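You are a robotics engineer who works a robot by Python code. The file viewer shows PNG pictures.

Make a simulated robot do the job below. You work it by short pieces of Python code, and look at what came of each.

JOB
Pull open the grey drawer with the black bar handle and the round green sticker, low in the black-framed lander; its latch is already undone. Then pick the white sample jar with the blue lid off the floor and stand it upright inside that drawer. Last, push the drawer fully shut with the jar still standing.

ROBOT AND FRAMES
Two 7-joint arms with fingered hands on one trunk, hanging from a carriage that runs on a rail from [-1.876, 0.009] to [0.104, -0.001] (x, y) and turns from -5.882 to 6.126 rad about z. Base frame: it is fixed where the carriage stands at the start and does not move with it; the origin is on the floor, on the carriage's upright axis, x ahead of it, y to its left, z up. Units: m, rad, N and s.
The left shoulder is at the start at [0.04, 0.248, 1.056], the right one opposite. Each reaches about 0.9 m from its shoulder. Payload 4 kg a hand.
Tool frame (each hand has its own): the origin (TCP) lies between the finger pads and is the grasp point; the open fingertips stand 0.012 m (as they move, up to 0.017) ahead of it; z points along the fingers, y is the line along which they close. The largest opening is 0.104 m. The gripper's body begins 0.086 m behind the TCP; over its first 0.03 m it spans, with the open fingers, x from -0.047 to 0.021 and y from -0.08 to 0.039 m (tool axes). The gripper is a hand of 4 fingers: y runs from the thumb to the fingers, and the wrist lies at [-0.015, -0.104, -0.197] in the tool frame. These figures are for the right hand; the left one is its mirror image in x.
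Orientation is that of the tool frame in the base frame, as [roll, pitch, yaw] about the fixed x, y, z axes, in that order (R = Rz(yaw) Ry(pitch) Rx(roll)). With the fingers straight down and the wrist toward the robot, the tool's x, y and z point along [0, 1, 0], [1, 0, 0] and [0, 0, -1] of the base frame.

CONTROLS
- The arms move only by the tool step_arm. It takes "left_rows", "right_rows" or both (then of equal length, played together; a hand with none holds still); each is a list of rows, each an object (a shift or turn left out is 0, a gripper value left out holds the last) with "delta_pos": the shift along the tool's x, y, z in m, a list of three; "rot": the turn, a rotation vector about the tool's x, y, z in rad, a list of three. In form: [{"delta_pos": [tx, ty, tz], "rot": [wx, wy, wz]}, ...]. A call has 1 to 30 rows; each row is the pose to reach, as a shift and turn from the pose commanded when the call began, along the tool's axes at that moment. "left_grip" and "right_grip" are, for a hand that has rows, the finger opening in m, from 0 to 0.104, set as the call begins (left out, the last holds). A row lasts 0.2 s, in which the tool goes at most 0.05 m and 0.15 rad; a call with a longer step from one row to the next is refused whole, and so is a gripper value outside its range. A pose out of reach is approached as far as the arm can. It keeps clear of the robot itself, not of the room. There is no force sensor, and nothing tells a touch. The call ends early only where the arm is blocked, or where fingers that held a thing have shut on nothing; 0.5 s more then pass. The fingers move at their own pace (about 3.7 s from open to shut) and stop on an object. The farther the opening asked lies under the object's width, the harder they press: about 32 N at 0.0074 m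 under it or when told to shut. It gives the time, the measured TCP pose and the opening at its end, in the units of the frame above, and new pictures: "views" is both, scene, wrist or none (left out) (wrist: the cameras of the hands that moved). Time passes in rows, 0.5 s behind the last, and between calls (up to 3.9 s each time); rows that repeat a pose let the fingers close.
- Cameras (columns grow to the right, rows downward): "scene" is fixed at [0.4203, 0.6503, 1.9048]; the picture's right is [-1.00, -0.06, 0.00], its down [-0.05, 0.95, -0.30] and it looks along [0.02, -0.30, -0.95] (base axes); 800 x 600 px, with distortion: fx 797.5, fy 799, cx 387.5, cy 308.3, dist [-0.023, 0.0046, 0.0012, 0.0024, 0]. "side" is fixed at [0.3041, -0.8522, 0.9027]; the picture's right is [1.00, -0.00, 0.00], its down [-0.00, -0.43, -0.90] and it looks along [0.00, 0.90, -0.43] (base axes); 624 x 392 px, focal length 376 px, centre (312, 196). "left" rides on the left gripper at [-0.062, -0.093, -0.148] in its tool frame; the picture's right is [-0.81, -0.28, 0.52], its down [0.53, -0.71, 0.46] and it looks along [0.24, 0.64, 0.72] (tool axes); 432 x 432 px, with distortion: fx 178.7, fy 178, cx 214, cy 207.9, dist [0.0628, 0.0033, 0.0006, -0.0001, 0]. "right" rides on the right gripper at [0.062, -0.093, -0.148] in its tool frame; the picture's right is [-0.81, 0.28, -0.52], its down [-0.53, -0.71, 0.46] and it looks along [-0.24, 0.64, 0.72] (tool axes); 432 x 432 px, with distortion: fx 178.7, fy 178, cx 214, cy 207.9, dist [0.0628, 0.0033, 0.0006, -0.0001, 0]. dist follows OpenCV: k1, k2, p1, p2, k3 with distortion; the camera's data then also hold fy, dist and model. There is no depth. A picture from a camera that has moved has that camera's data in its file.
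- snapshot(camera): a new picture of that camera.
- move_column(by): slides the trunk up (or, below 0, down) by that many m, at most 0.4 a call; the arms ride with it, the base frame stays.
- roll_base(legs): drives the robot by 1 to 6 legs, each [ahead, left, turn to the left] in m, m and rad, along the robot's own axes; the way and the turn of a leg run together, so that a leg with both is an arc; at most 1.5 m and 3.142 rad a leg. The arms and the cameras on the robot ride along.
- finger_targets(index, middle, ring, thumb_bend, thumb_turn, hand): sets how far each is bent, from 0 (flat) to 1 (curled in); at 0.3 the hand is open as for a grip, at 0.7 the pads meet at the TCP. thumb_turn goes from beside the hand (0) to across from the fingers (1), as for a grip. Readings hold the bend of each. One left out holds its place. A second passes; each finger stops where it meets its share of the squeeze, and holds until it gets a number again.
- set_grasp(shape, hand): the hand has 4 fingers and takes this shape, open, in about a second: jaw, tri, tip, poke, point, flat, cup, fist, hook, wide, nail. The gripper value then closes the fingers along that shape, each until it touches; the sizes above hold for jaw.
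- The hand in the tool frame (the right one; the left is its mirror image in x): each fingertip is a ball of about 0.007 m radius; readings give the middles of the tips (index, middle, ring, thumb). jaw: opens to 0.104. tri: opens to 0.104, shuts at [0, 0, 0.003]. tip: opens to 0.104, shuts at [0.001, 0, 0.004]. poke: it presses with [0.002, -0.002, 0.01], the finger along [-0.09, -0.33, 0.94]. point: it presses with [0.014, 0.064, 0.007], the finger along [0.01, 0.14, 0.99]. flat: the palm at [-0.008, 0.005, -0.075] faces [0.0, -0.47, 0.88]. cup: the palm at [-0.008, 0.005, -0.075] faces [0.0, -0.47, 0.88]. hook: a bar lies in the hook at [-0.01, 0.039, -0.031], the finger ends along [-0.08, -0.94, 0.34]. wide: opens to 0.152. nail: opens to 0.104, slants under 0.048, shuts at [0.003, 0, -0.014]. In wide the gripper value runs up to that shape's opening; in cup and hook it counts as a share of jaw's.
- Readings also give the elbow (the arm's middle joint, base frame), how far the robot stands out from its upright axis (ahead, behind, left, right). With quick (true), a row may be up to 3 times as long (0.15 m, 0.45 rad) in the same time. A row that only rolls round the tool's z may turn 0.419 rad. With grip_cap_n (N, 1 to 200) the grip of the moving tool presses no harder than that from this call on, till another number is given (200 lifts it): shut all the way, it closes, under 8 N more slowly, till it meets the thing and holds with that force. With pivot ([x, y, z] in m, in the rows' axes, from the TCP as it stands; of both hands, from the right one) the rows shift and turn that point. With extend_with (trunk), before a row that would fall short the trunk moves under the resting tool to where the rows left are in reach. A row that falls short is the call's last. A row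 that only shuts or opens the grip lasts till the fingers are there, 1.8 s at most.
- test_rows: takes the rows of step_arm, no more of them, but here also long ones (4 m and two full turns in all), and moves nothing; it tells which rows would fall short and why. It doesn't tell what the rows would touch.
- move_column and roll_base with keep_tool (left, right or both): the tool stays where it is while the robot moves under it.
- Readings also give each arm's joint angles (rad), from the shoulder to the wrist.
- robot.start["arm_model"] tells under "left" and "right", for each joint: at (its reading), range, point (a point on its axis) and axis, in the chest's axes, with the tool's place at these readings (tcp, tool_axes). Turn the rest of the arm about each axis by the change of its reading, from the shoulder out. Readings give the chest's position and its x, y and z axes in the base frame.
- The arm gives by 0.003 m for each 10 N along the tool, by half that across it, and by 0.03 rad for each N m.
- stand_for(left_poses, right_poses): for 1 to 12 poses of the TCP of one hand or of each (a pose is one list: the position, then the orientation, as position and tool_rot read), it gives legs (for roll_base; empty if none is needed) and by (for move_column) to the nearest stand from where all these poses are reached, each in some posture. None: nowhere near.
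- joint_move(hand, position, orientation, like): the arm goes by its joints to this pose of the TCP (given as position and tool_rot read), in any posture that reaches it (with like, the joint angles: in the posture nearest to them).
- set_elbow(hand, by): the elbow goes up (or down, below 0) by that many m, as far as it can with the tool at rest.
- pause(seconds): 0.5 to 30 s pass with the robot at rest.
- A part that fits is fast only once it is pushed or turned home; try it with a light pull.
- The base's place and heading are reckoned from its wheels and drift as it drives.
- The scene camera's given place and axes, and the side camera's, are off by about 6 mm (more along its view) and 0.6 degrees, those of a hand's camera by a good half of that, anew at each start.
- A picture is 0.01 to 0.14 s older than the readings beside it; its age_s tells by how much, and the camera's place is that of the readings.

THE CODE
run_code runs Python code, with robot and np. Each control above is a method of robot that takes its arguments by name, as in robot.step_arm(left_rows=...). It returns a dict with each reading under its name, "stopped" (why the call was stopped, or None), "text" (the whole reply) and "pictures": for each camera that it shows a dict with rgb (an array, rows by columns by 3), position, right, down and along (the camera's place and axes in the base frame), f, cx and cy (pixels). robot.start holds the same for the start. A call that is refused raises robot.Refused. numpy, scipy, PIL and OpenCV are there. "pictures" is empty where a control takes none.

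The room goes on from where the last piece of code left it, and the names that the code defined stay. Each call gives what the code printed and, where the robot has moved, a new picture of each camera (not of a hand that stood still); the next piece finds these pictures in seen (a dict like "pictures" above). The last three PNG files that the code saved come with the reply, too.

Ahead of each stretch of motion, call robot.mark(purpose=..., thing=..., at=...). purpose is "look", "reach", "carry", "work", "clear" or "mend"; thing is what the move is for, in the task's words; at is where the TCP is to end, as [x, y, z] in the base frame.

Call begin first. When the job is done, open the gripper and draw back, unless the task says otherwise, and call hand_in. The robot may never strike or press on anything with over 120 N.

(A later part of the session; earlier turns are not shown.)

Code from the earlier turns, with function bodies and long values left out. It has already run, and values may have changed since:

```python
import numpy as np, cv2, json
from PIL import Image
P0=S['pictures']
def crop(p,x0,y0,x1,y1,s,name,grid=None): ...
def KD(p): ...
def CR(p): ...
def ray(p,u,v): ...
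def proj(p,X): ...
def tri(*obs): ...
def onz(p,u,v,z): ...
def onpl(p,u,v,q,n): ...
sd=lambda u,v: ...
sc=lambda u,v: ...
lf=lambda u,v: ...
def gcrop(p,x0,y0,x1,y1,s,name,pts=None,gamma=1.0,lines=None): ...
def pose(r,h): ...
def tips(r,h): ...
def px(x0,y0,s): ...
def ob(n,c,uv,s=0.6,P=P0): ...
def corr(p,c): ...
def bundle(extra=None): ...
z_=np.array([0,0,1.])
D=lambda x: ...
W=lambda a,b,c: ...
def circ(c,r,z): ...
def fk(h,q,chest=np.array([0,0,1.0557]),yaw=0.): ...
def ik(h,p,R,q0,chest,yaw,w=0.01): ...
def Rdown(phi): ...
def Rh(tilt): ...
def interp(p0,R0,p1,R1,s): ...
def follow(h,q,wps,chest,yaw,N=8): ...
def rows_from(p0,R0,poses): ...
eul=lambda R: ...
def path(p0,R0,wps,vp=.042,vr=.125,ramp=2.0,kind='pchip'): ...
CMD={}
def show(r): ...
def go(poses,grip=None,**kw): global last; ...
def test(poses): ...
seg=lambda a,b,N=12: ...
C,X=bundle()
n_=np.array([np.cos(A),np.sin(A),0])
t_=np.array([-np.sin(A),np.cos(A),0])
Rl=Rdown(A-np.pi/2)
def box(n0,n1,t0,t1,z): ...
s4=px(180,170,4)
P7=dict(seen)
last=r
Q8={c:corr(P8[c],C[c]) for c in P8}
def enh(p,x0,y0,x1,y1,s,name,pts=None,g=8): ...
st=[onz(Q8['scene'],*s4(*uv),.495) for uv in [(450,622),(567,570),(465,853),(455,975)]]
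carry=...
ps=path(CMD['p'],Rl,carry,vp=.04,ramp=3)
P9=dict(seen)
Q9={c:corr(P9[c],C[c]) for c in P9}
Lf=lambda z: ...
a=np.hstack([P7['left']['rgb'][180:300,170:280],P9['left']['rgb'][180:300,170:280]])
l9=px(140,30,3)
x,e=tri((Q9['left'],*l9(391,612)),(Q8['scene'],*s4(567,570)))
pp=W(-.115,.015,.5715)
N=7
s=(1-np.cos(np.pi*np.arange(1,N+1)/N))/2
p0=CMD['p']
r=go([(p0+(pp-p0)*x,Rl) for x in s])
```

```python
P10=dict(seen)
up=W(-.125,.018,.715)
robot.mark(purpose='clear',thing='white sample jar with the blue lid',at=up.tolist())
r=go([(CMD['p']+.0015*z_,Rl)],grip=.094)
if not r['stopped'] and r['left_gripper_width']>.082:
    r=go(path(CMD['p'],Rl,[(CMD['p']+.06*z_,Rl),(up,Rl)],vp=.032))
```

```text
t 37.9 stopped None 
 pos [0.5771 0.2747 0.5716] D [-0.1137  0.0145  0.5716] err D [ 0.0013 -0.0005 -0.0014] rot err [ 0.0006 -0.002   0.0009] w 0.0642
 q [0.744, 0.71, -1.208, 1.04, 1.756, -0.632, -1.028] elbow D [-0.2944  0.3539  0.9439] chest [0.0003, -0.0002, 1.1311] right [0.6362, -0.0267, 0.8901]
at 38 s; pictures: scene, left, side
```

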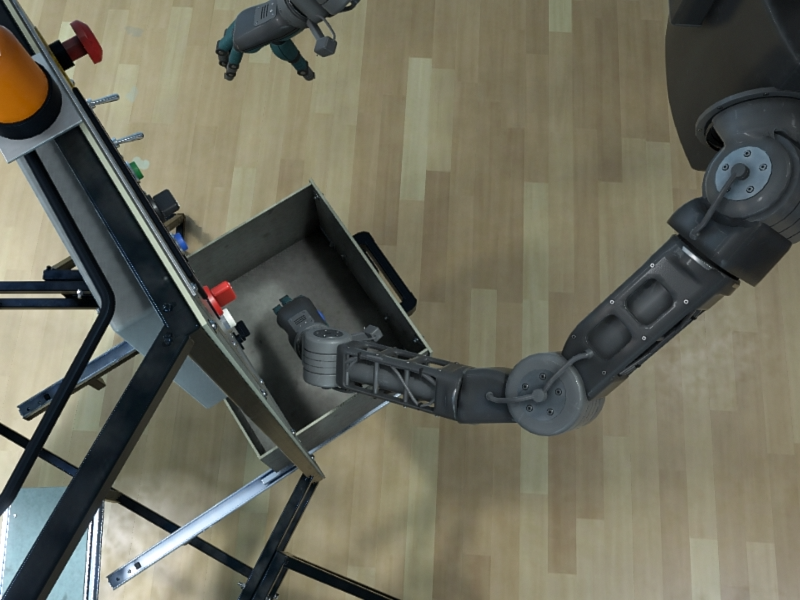

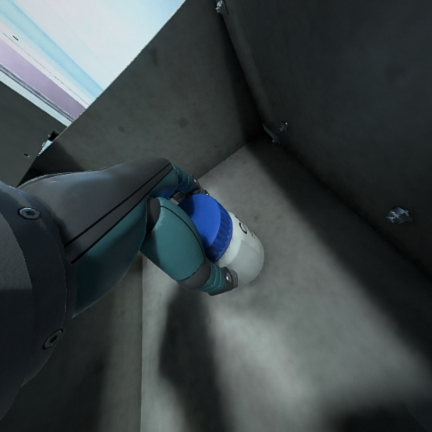

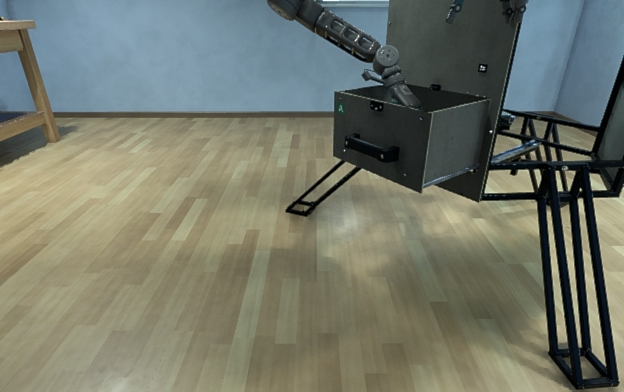

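```python
r=go([(CMD['p'],Rl)]*3+path(CMD['p'],Rl,[(CMD['p']+.06*z_,Rl),(up,Rl)],vp=.032))
```

```text
t 40.6 stopped None 
 pos [0.5664 0.2716 0.7146] D [-0.1242  0.0184  0.7146] err D [ 0.0008  0.0004 -0.0004] rot err [-0.0006 -0.002   0.0009] w 0.0924
 q [0.922, 0.984, -1.269, 1.499, 1.613, -0.733, -0.627] elbow D [-0.2717  0.4166  1.0171] chest [0.0002, 0.0004, 1.1309] right [0.636, -0.0267, 0.8901]
at 41 s; pictures: scene, left, side
```

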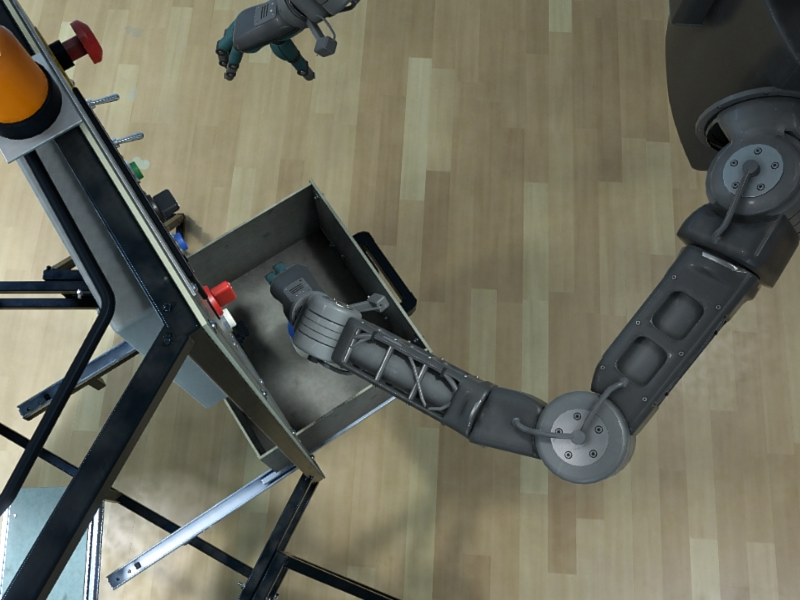

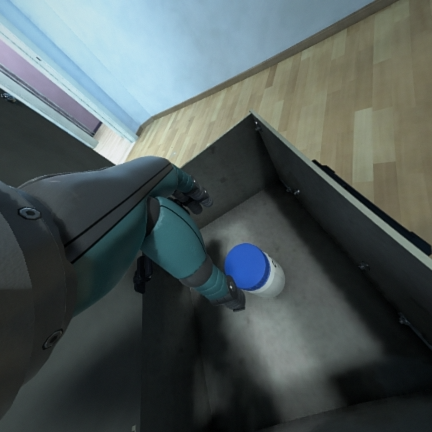

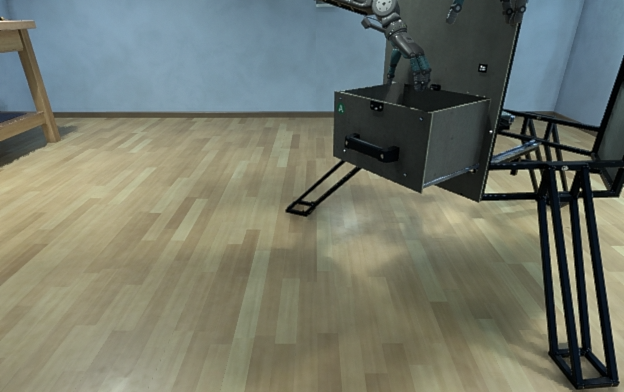

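```python
P11=dict(seen)
Rp=Rh(np.radians(32))
ppre=W(-.285,.04,.628);pend=W(-.012,.04,.628)
p0,R0=CMD['p'],CMD['R'];Ri=lambda s:interp(p0,R0,p0,Rp,s)[1]
wps=[(W(-.22,.03,.745),Ri(.3)),(W(-.295,.04,.72),Ri(.62)),(ppre,Rp)]
psp=path(p0,R0,wps,vr=.13,kind='cubic');print(len(psp))
def hand(w):
    a=w/2+.007;H=[]
    for x in(-.008,.011,.03): H+=[(x,a,.004,.009),(x,.016+.75*a,-.015,.01),(x,.03+.55*a,-.037,.012),(x,.025,-.075,.018)]
    H+=[(0,-a,.003,.01),(0,-.02-.55*a,-.018,.012),(0,-.04,-.05,.014),(.013,-.02,-.1,.045),(.015,-.07,-.15,.04),(.015,-.104,-.197,.055),(-.062,-.093,-.148,.022)]
    return np.array(H)
def bd(x,lo,hi): return np.linalg.norm(np.maximum(0,np.maximum(np.array(lo)-x,x-np.array(hi))),axis=1)
q=np.array(last['left_joint angles']);ch=np.array([0,0,1.131])
for i,(p,R) in enumerate(psp+[((ppre+pend)/2,Rp),(pend,Rp)]):
    H=hand(max(0,.094-.028*max(0,.2*i-.3)));x=D(p+H[:,:3]@R.T)
    c1=(bd(x,[-.244,-.183,.47],[-.237,.183,.69])-H[:,3]).min();c2=(bd(x,[-.295,-.095,.54],[-.24,.08,.577])-H[:,3]).min()
    q,e=ik('left',p,R,q,ch,0)
    print(D(p),'%.3f %.3f'%(c1,c2),np.round(q,2),round(e,4))
test(psp+[(pend,Rp)])
```

```text
16
[-0.1308  0.0187  0.7174] 0.094 0.162 [ 0.91  1.01 -1.28  1.56  1.56 -0.69 -0.55] 0.0001
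[-0.148   0.0209  0.7246] 0.078 0.156 [ 0.88  1.08 -1.28  1.7   1.37 -0.59 -0.32] 0.0005
[-0.1709  0.0238  0.7333] 0.056 0.148 [ 0.76  1.14 -1.2   1.87  1.   -0.54  0.07] 0.0009
[-0.1935  0.0266  0.7402] 0.038 0.144 [ 0.57  1.17 -1.07  2.02  0.59 -0.57  0.44] 0.0008
[-0.2156  0.0294  0.7445] 0.030 0.143 [ 0.39  1.16 -0.95  2.13  0.23 -0.65  0.75] 0.0006
[-0.2371  0.0322  0.7454] 0.030 0.141 [ 0.23  1.12 -0.89  2.22 -0.08 -0.77  0.97] 0.0004
[-0.2572  0.0348  0.7428] 0.037 0.136 [ 0.11  1.06 -0.87  2.26 -0.35 -0.89  1.12] 0.0003
[-0.2746  0.0372  0.7368] 0.047 0.129 [ 0.02  0.97 -0.89  2.26 -0.59 -1.    1.23] 0.0003
[-0.2883  0.039   0.7278] 0.049 0.120 [-0.04  0.88 -0.92  2.22 -0.81 -1.11  1.32] 0.0002
[-0.2973  0.0403  0.7159] 0.042 0.108 [-0.08  0.79 -0.95  2.15 -1.   -1.2   1.42] 0.0002
[-0.3011  0.041   0.7014] 0.032 0.095 [-0.09  0.69 -0.98  2.05 -1.15 -1.28  1.52] 0.0002
[-0.3007  0.0412  0.6849] 0.023 0.078 [-0.09  0.6  -1.    1.92 -1.27 -1.37  1.63] 0.0002
[-0.2972  0.041   0.6668] 0.020 0.060 [-0.08  0.5  -1.01  1.77 -1.36 -1.46  1.74] 0.0002
[-0.2916  0.0406  0.6476] 0.020 0.042 [-0.05  0.41 -1.01  1.6  -1.43 -1.54  1.85] 0.0002
[-0.2867  0.0401  0.6329] 0.019 0.028 [-0.02  0.33 -1.    1.46 -1.47 -1.61  1.95] 0.0002
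[-0.285  0.04   0.628] 0.020 0.026 [-0.01  0.3  -1.    1.41 -1.47 -1.63  1.98] 0.0001
[-0.1485  0.04    0.628 ] -0.045 0.033 [ 0.16  0.36 -0.89  1.26 -1.35 -1.42  2.06] 0.0002
[-0.012  0.04   0.628] -0.052 0.012 [ 0.42  0.33 -0.85  0.86 -1.32 -1.18  2.22] 0.0006
every row is in reach
at 41 s; pictures: scene, side
```

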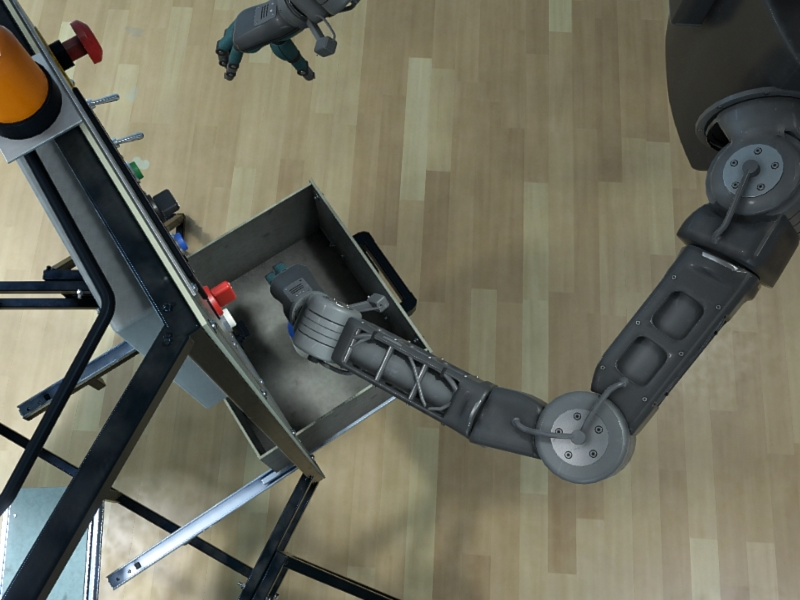

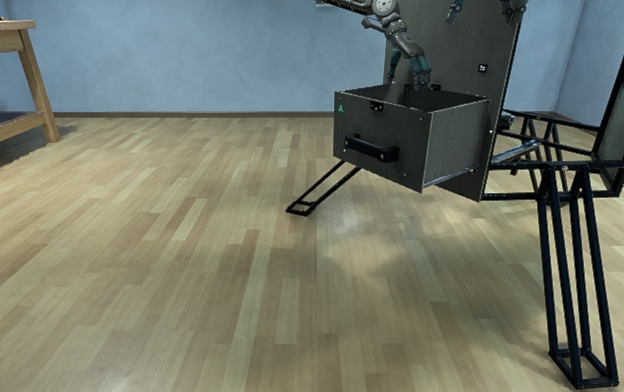

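```python
ppre=W(-.285,.052,.628);pend=W(-.012,.052,.628)
wps=[(W(-.22,.035,.745),Ri(.3)),(W(-.297,.05,.72),Ri(.62)),(ppre,Rp)]
psp=path(p0,R0,wps,vr=.125,kind='cubic')
if test(psp+[(pend,Rp)]):
    robot.mark(purpose='reach',thing='front of the grey drawer',at=ppre.tolist())
    r=go(psp,grip=0.002,grip_cap_n=200);print(r['left_fingertips']);print(D(tips(r,'left')))
```

```text
every row is in reach
t 44.5 stopped None 
 pos [0.4182 0.2014 0.6269] D [-0.2848  0.0514  0.6269] err D [ 0.0002 -0.0006 -0.0011] rot err [ 0.0007 -0.0045  0.0016] w 0.0001
 q [0.026, 0.361, -1.077, 1.436, -1.403, -1.681, 2.0] elbow D [-0.4888  0.3734  0.8183] chest [0.0002, 0.0004, 1.1314] right [0.636, -0.0266, 0.8902]
[[-0.0062, 0.0041, 0.0042], [0.0112, 0.0029, 0.0025], [0.0274, 0.0041, 0.0001], [0.0, -0.005, 0.0022]]
[[-0.2791  0.0452  0.6282]
 [-0.2811  0.0626  0.628 ]
 [-0.2824  0.0788  0.6303]
 [-0.2856  0.0514  0.6215]]
at 44 s; pictures: scene, left, side
```

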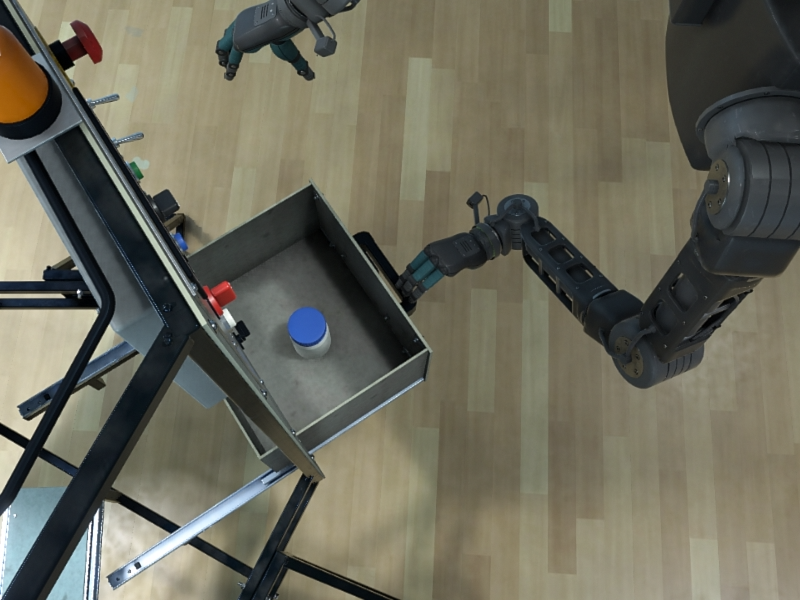

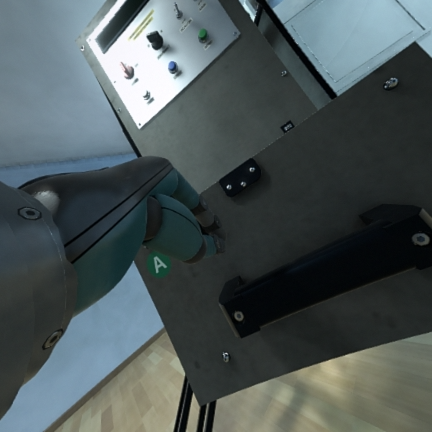

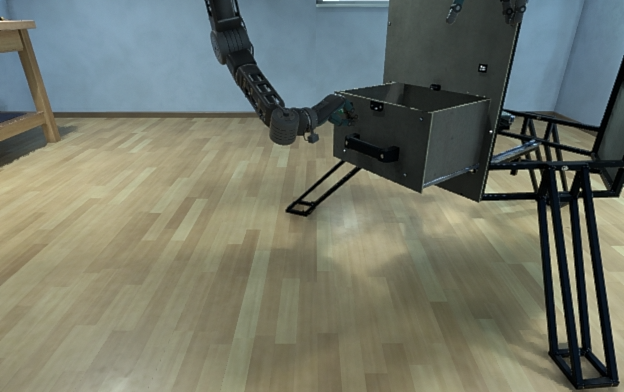

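```python
P12=dict(seen)
pend=W(-.010,.052,.628)
v=np.array([5,9,10,10,12,15,17,18,18,18,18,18,18,17,16,14,12,10,8,6,4,2.]);s=np.cumsum(v)/v.sum()
p0=CMD['p']
robot.mark(purpose='work',thing='grey drawer: push it fully shut',at=pend.tolist())
r=go([(p0+(pend-p0)*x,Rp) for x in s]);print(r['left_fingertips']);print(D(tips(r,'left')))
```

```text
t 49.2 stopped None 
 pos [0.6337 0.3649 0.6259] D [-0.0143  0.0525  0.6259] err D [-0.0043  0.0005 -0.0021] rot err [ 0.0047 -0.0076  0.0024] w 0.0001
 q [0.424, 0.379, -0.927, 0.897, -1.246, -1.208, 2.238] elbow D [-0.3847  0.3097  0.8557] chest [-0.0011, -0.0012, 1.1304] right [0.635, -0.0277, 0.8885]
[[-0.0054, 0.0013, 0.002], [0.0114, 0.0008, 0.0034], [0.0274, 0.0041, 0.0001], [0.0013, -0.0089, 0.002]]
[[-0.0119  0.0471  0.6259]
 [-0.0109  0.0639  0.6247]
 [-0.0118  0.0799  0.6293]
 [-0.0173  0.0538  0.6173]]
at 49 s; pictures: scene, left, side
```

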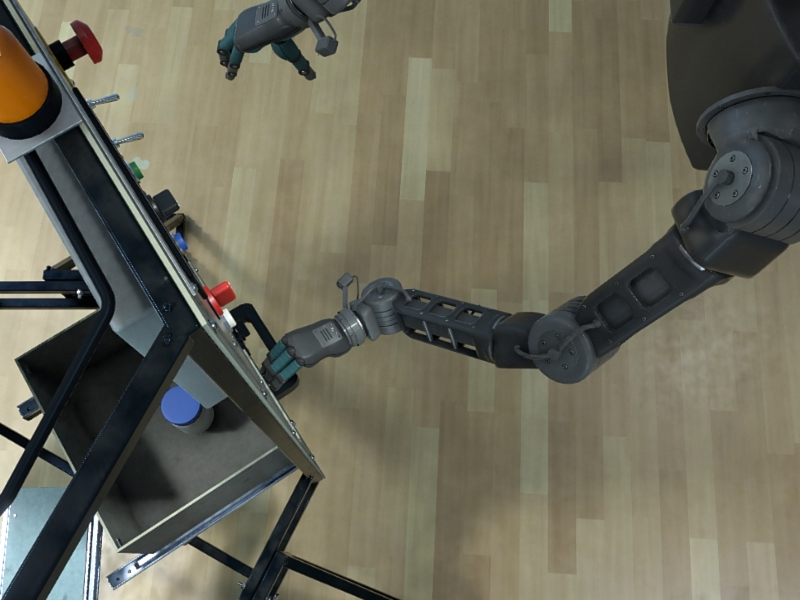

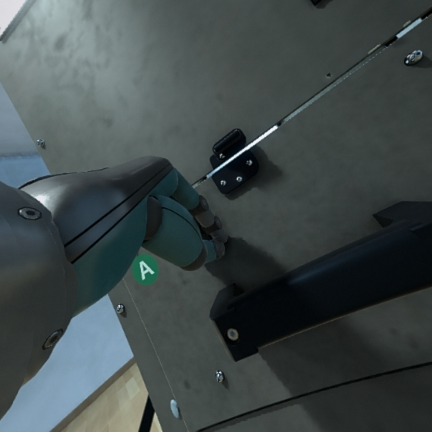

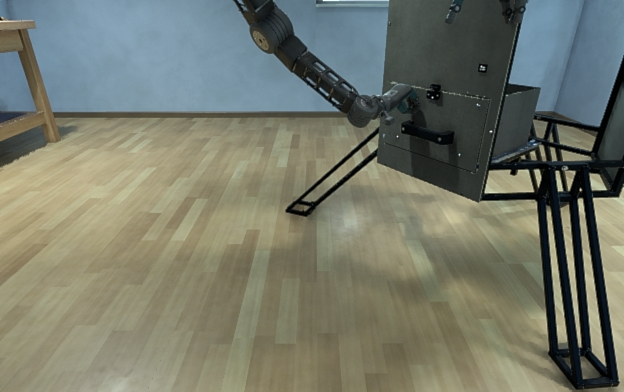

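```python
P13=dict(seen)
def shift(a,b,x0,y0,x1,y1):
    f=lambda p:p['rgb'][y0:y1,x0:x1].astype(np.float32).mean(2)
    cc,M=cv2.findTransformECC(f(a),f(b),np.eye(2,3,dtype=np.float32),cv2.MOTION_TRANSLATION,(3,200,1e-6),None,1)
    return round(cc,3),M[:,2]
def cmp(P):
    for nm,bx in dict(backR=(8,345,42,380),backL=(108,528,135,553),wall=(170,460,250,505),handle=(240,298,268,325),fixed1=(5,275,70,315),fixed2=(255,530,310,590)).items():
        print(nm,shift(P0['scene'],P['scene'],*bx))
cmp(P13)
a=np.hstack([P0['scene']['rgb'][290:570,0:330],P13['scene']['rgb'][290:570,0:330]])
Image.fromarray((255*(a/255)**.6).astype(np.uint8)).resize((1650,700),Image.BICUBIC).save('c.png')
```

```text
backR (1.0, array([-0.0157,  0.0129], dtype=float32))
backL (1.0, array([0.0017, 0.0043], dtype=float32))
wall (0.999, array([-0.0313,  0.0277], dtype=float32))
handle (1.0, array([-0.0181, -0.0135], dtype=float32))
fixed1 (1.0, array([ 0.0028, -0.0001], dtype=float32))
fixed2 (0.974, array([-0.028 ,  0.0823], dtype=float32))
at 49 s; pictures: c.png
```

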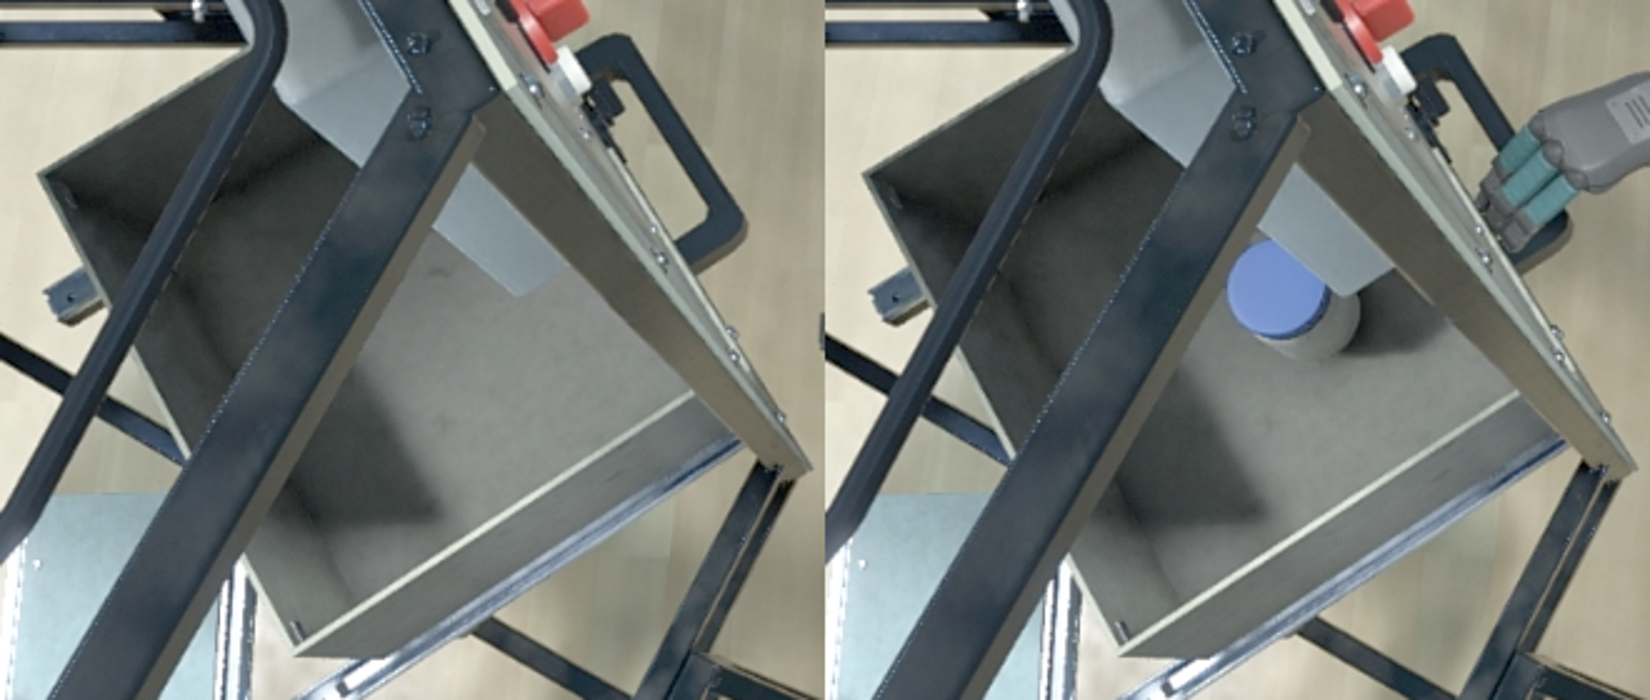

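```python
pf=W(-.17,.052,.68)
robot.mark(purpose='clear',thing='grey drawer',at=pf.tolist())
r=go(path(CMD['p'],Rp,[(pf,Rp)],vp=.016,ramp=2),grip=.104)
```

```text
t 52.2 stopped None 
 pos [0.5106 0.2719 0.6789] D [-0.1686  0.0522  0.6789] err D [ 0.0014  0.0002 -0.0011] rot err [ 0.0027 -0.0034  0.0033] w 0.0966
 q [0.136, 0.501, -0.953, 1.543, -1.26, -1.513, 1.916] elbow D [-0.4288  0.3878  0.8389] chest [0.0004, 0.0017, 1.1305] right [0.6356, -0.0266, 0.8902]
at 52 s; pictures: scene, left, side
```

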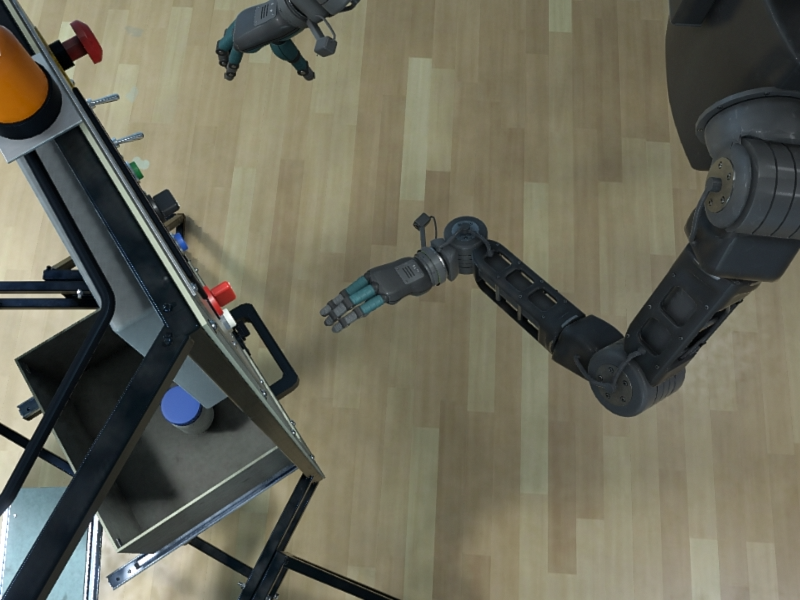

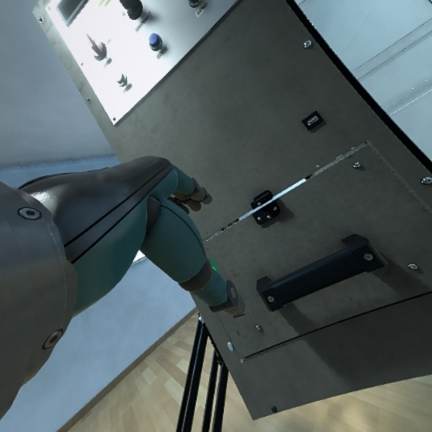

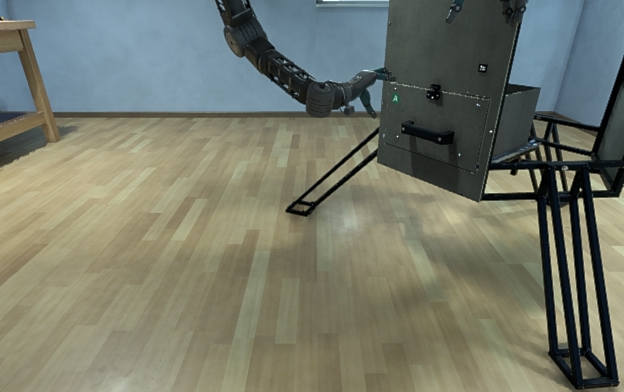

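```python
cmp(seen)
print('controls',shift(P0['scene'],seen['scene'],45,15,200,260),shift(P0['scene'],seen['scene'],195,275,245,335))
q=corr(seen['scene'],C['scene']);c=onz(q,181,405.5,.603);print(D(c))
gcrop(q,145,370,235,450,10,'a.png',None,.6,[circ(c,.032,.603),circ(c,.033,.5)])
```

```text
backR (1.0, array([-0.0193,  0.0145], dtype=float32))
backL (1.0, array([ 0.0063, -0.0042], dtype=float32))
wall (0.999, array([-0.0307,  0.0256], dtype=float32))
handle (0.999, array([-0.0181, -0.0174], dtype=float32))
fixed1 (1.0, array([-0.0074, -0.0009], dtype=float32))
fixed2 (0.974, array([-0.0311,  0.0919], dtype=float32))
controls (1.0, array([-0.0028, -0.0027], dtype=float32)) (0.999, array([-0.0142, -0.021 ], dtype=float32))
[0.1353 0.0133 0.603 ]
at 52 s; pictures: a.png
```

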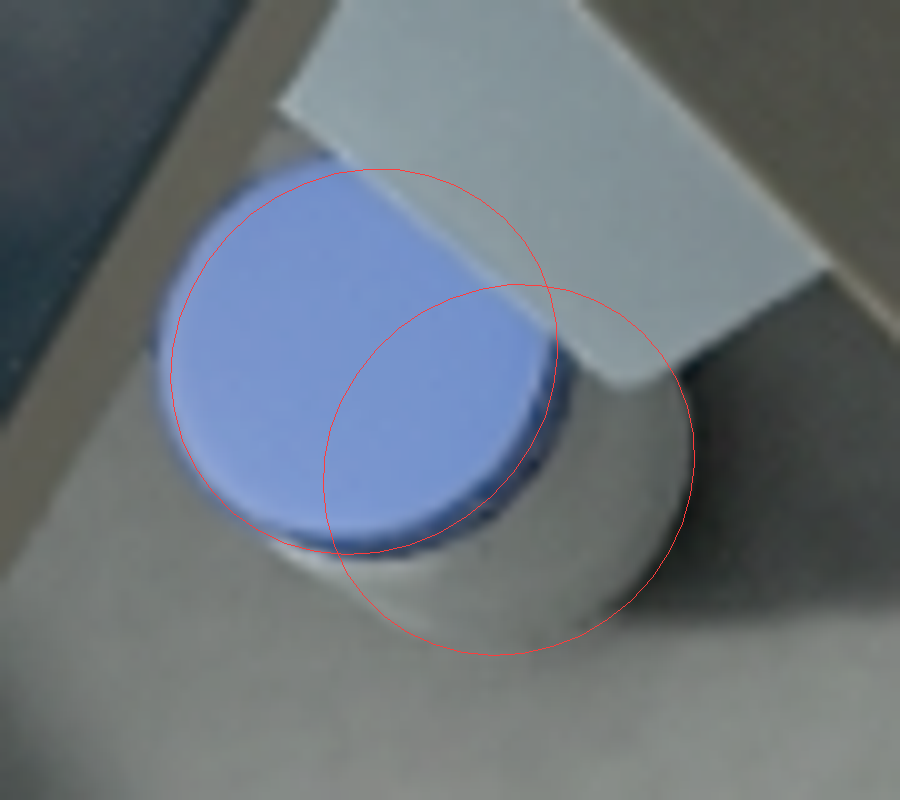

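Request:
hand_in()

```text
Handed in.
```

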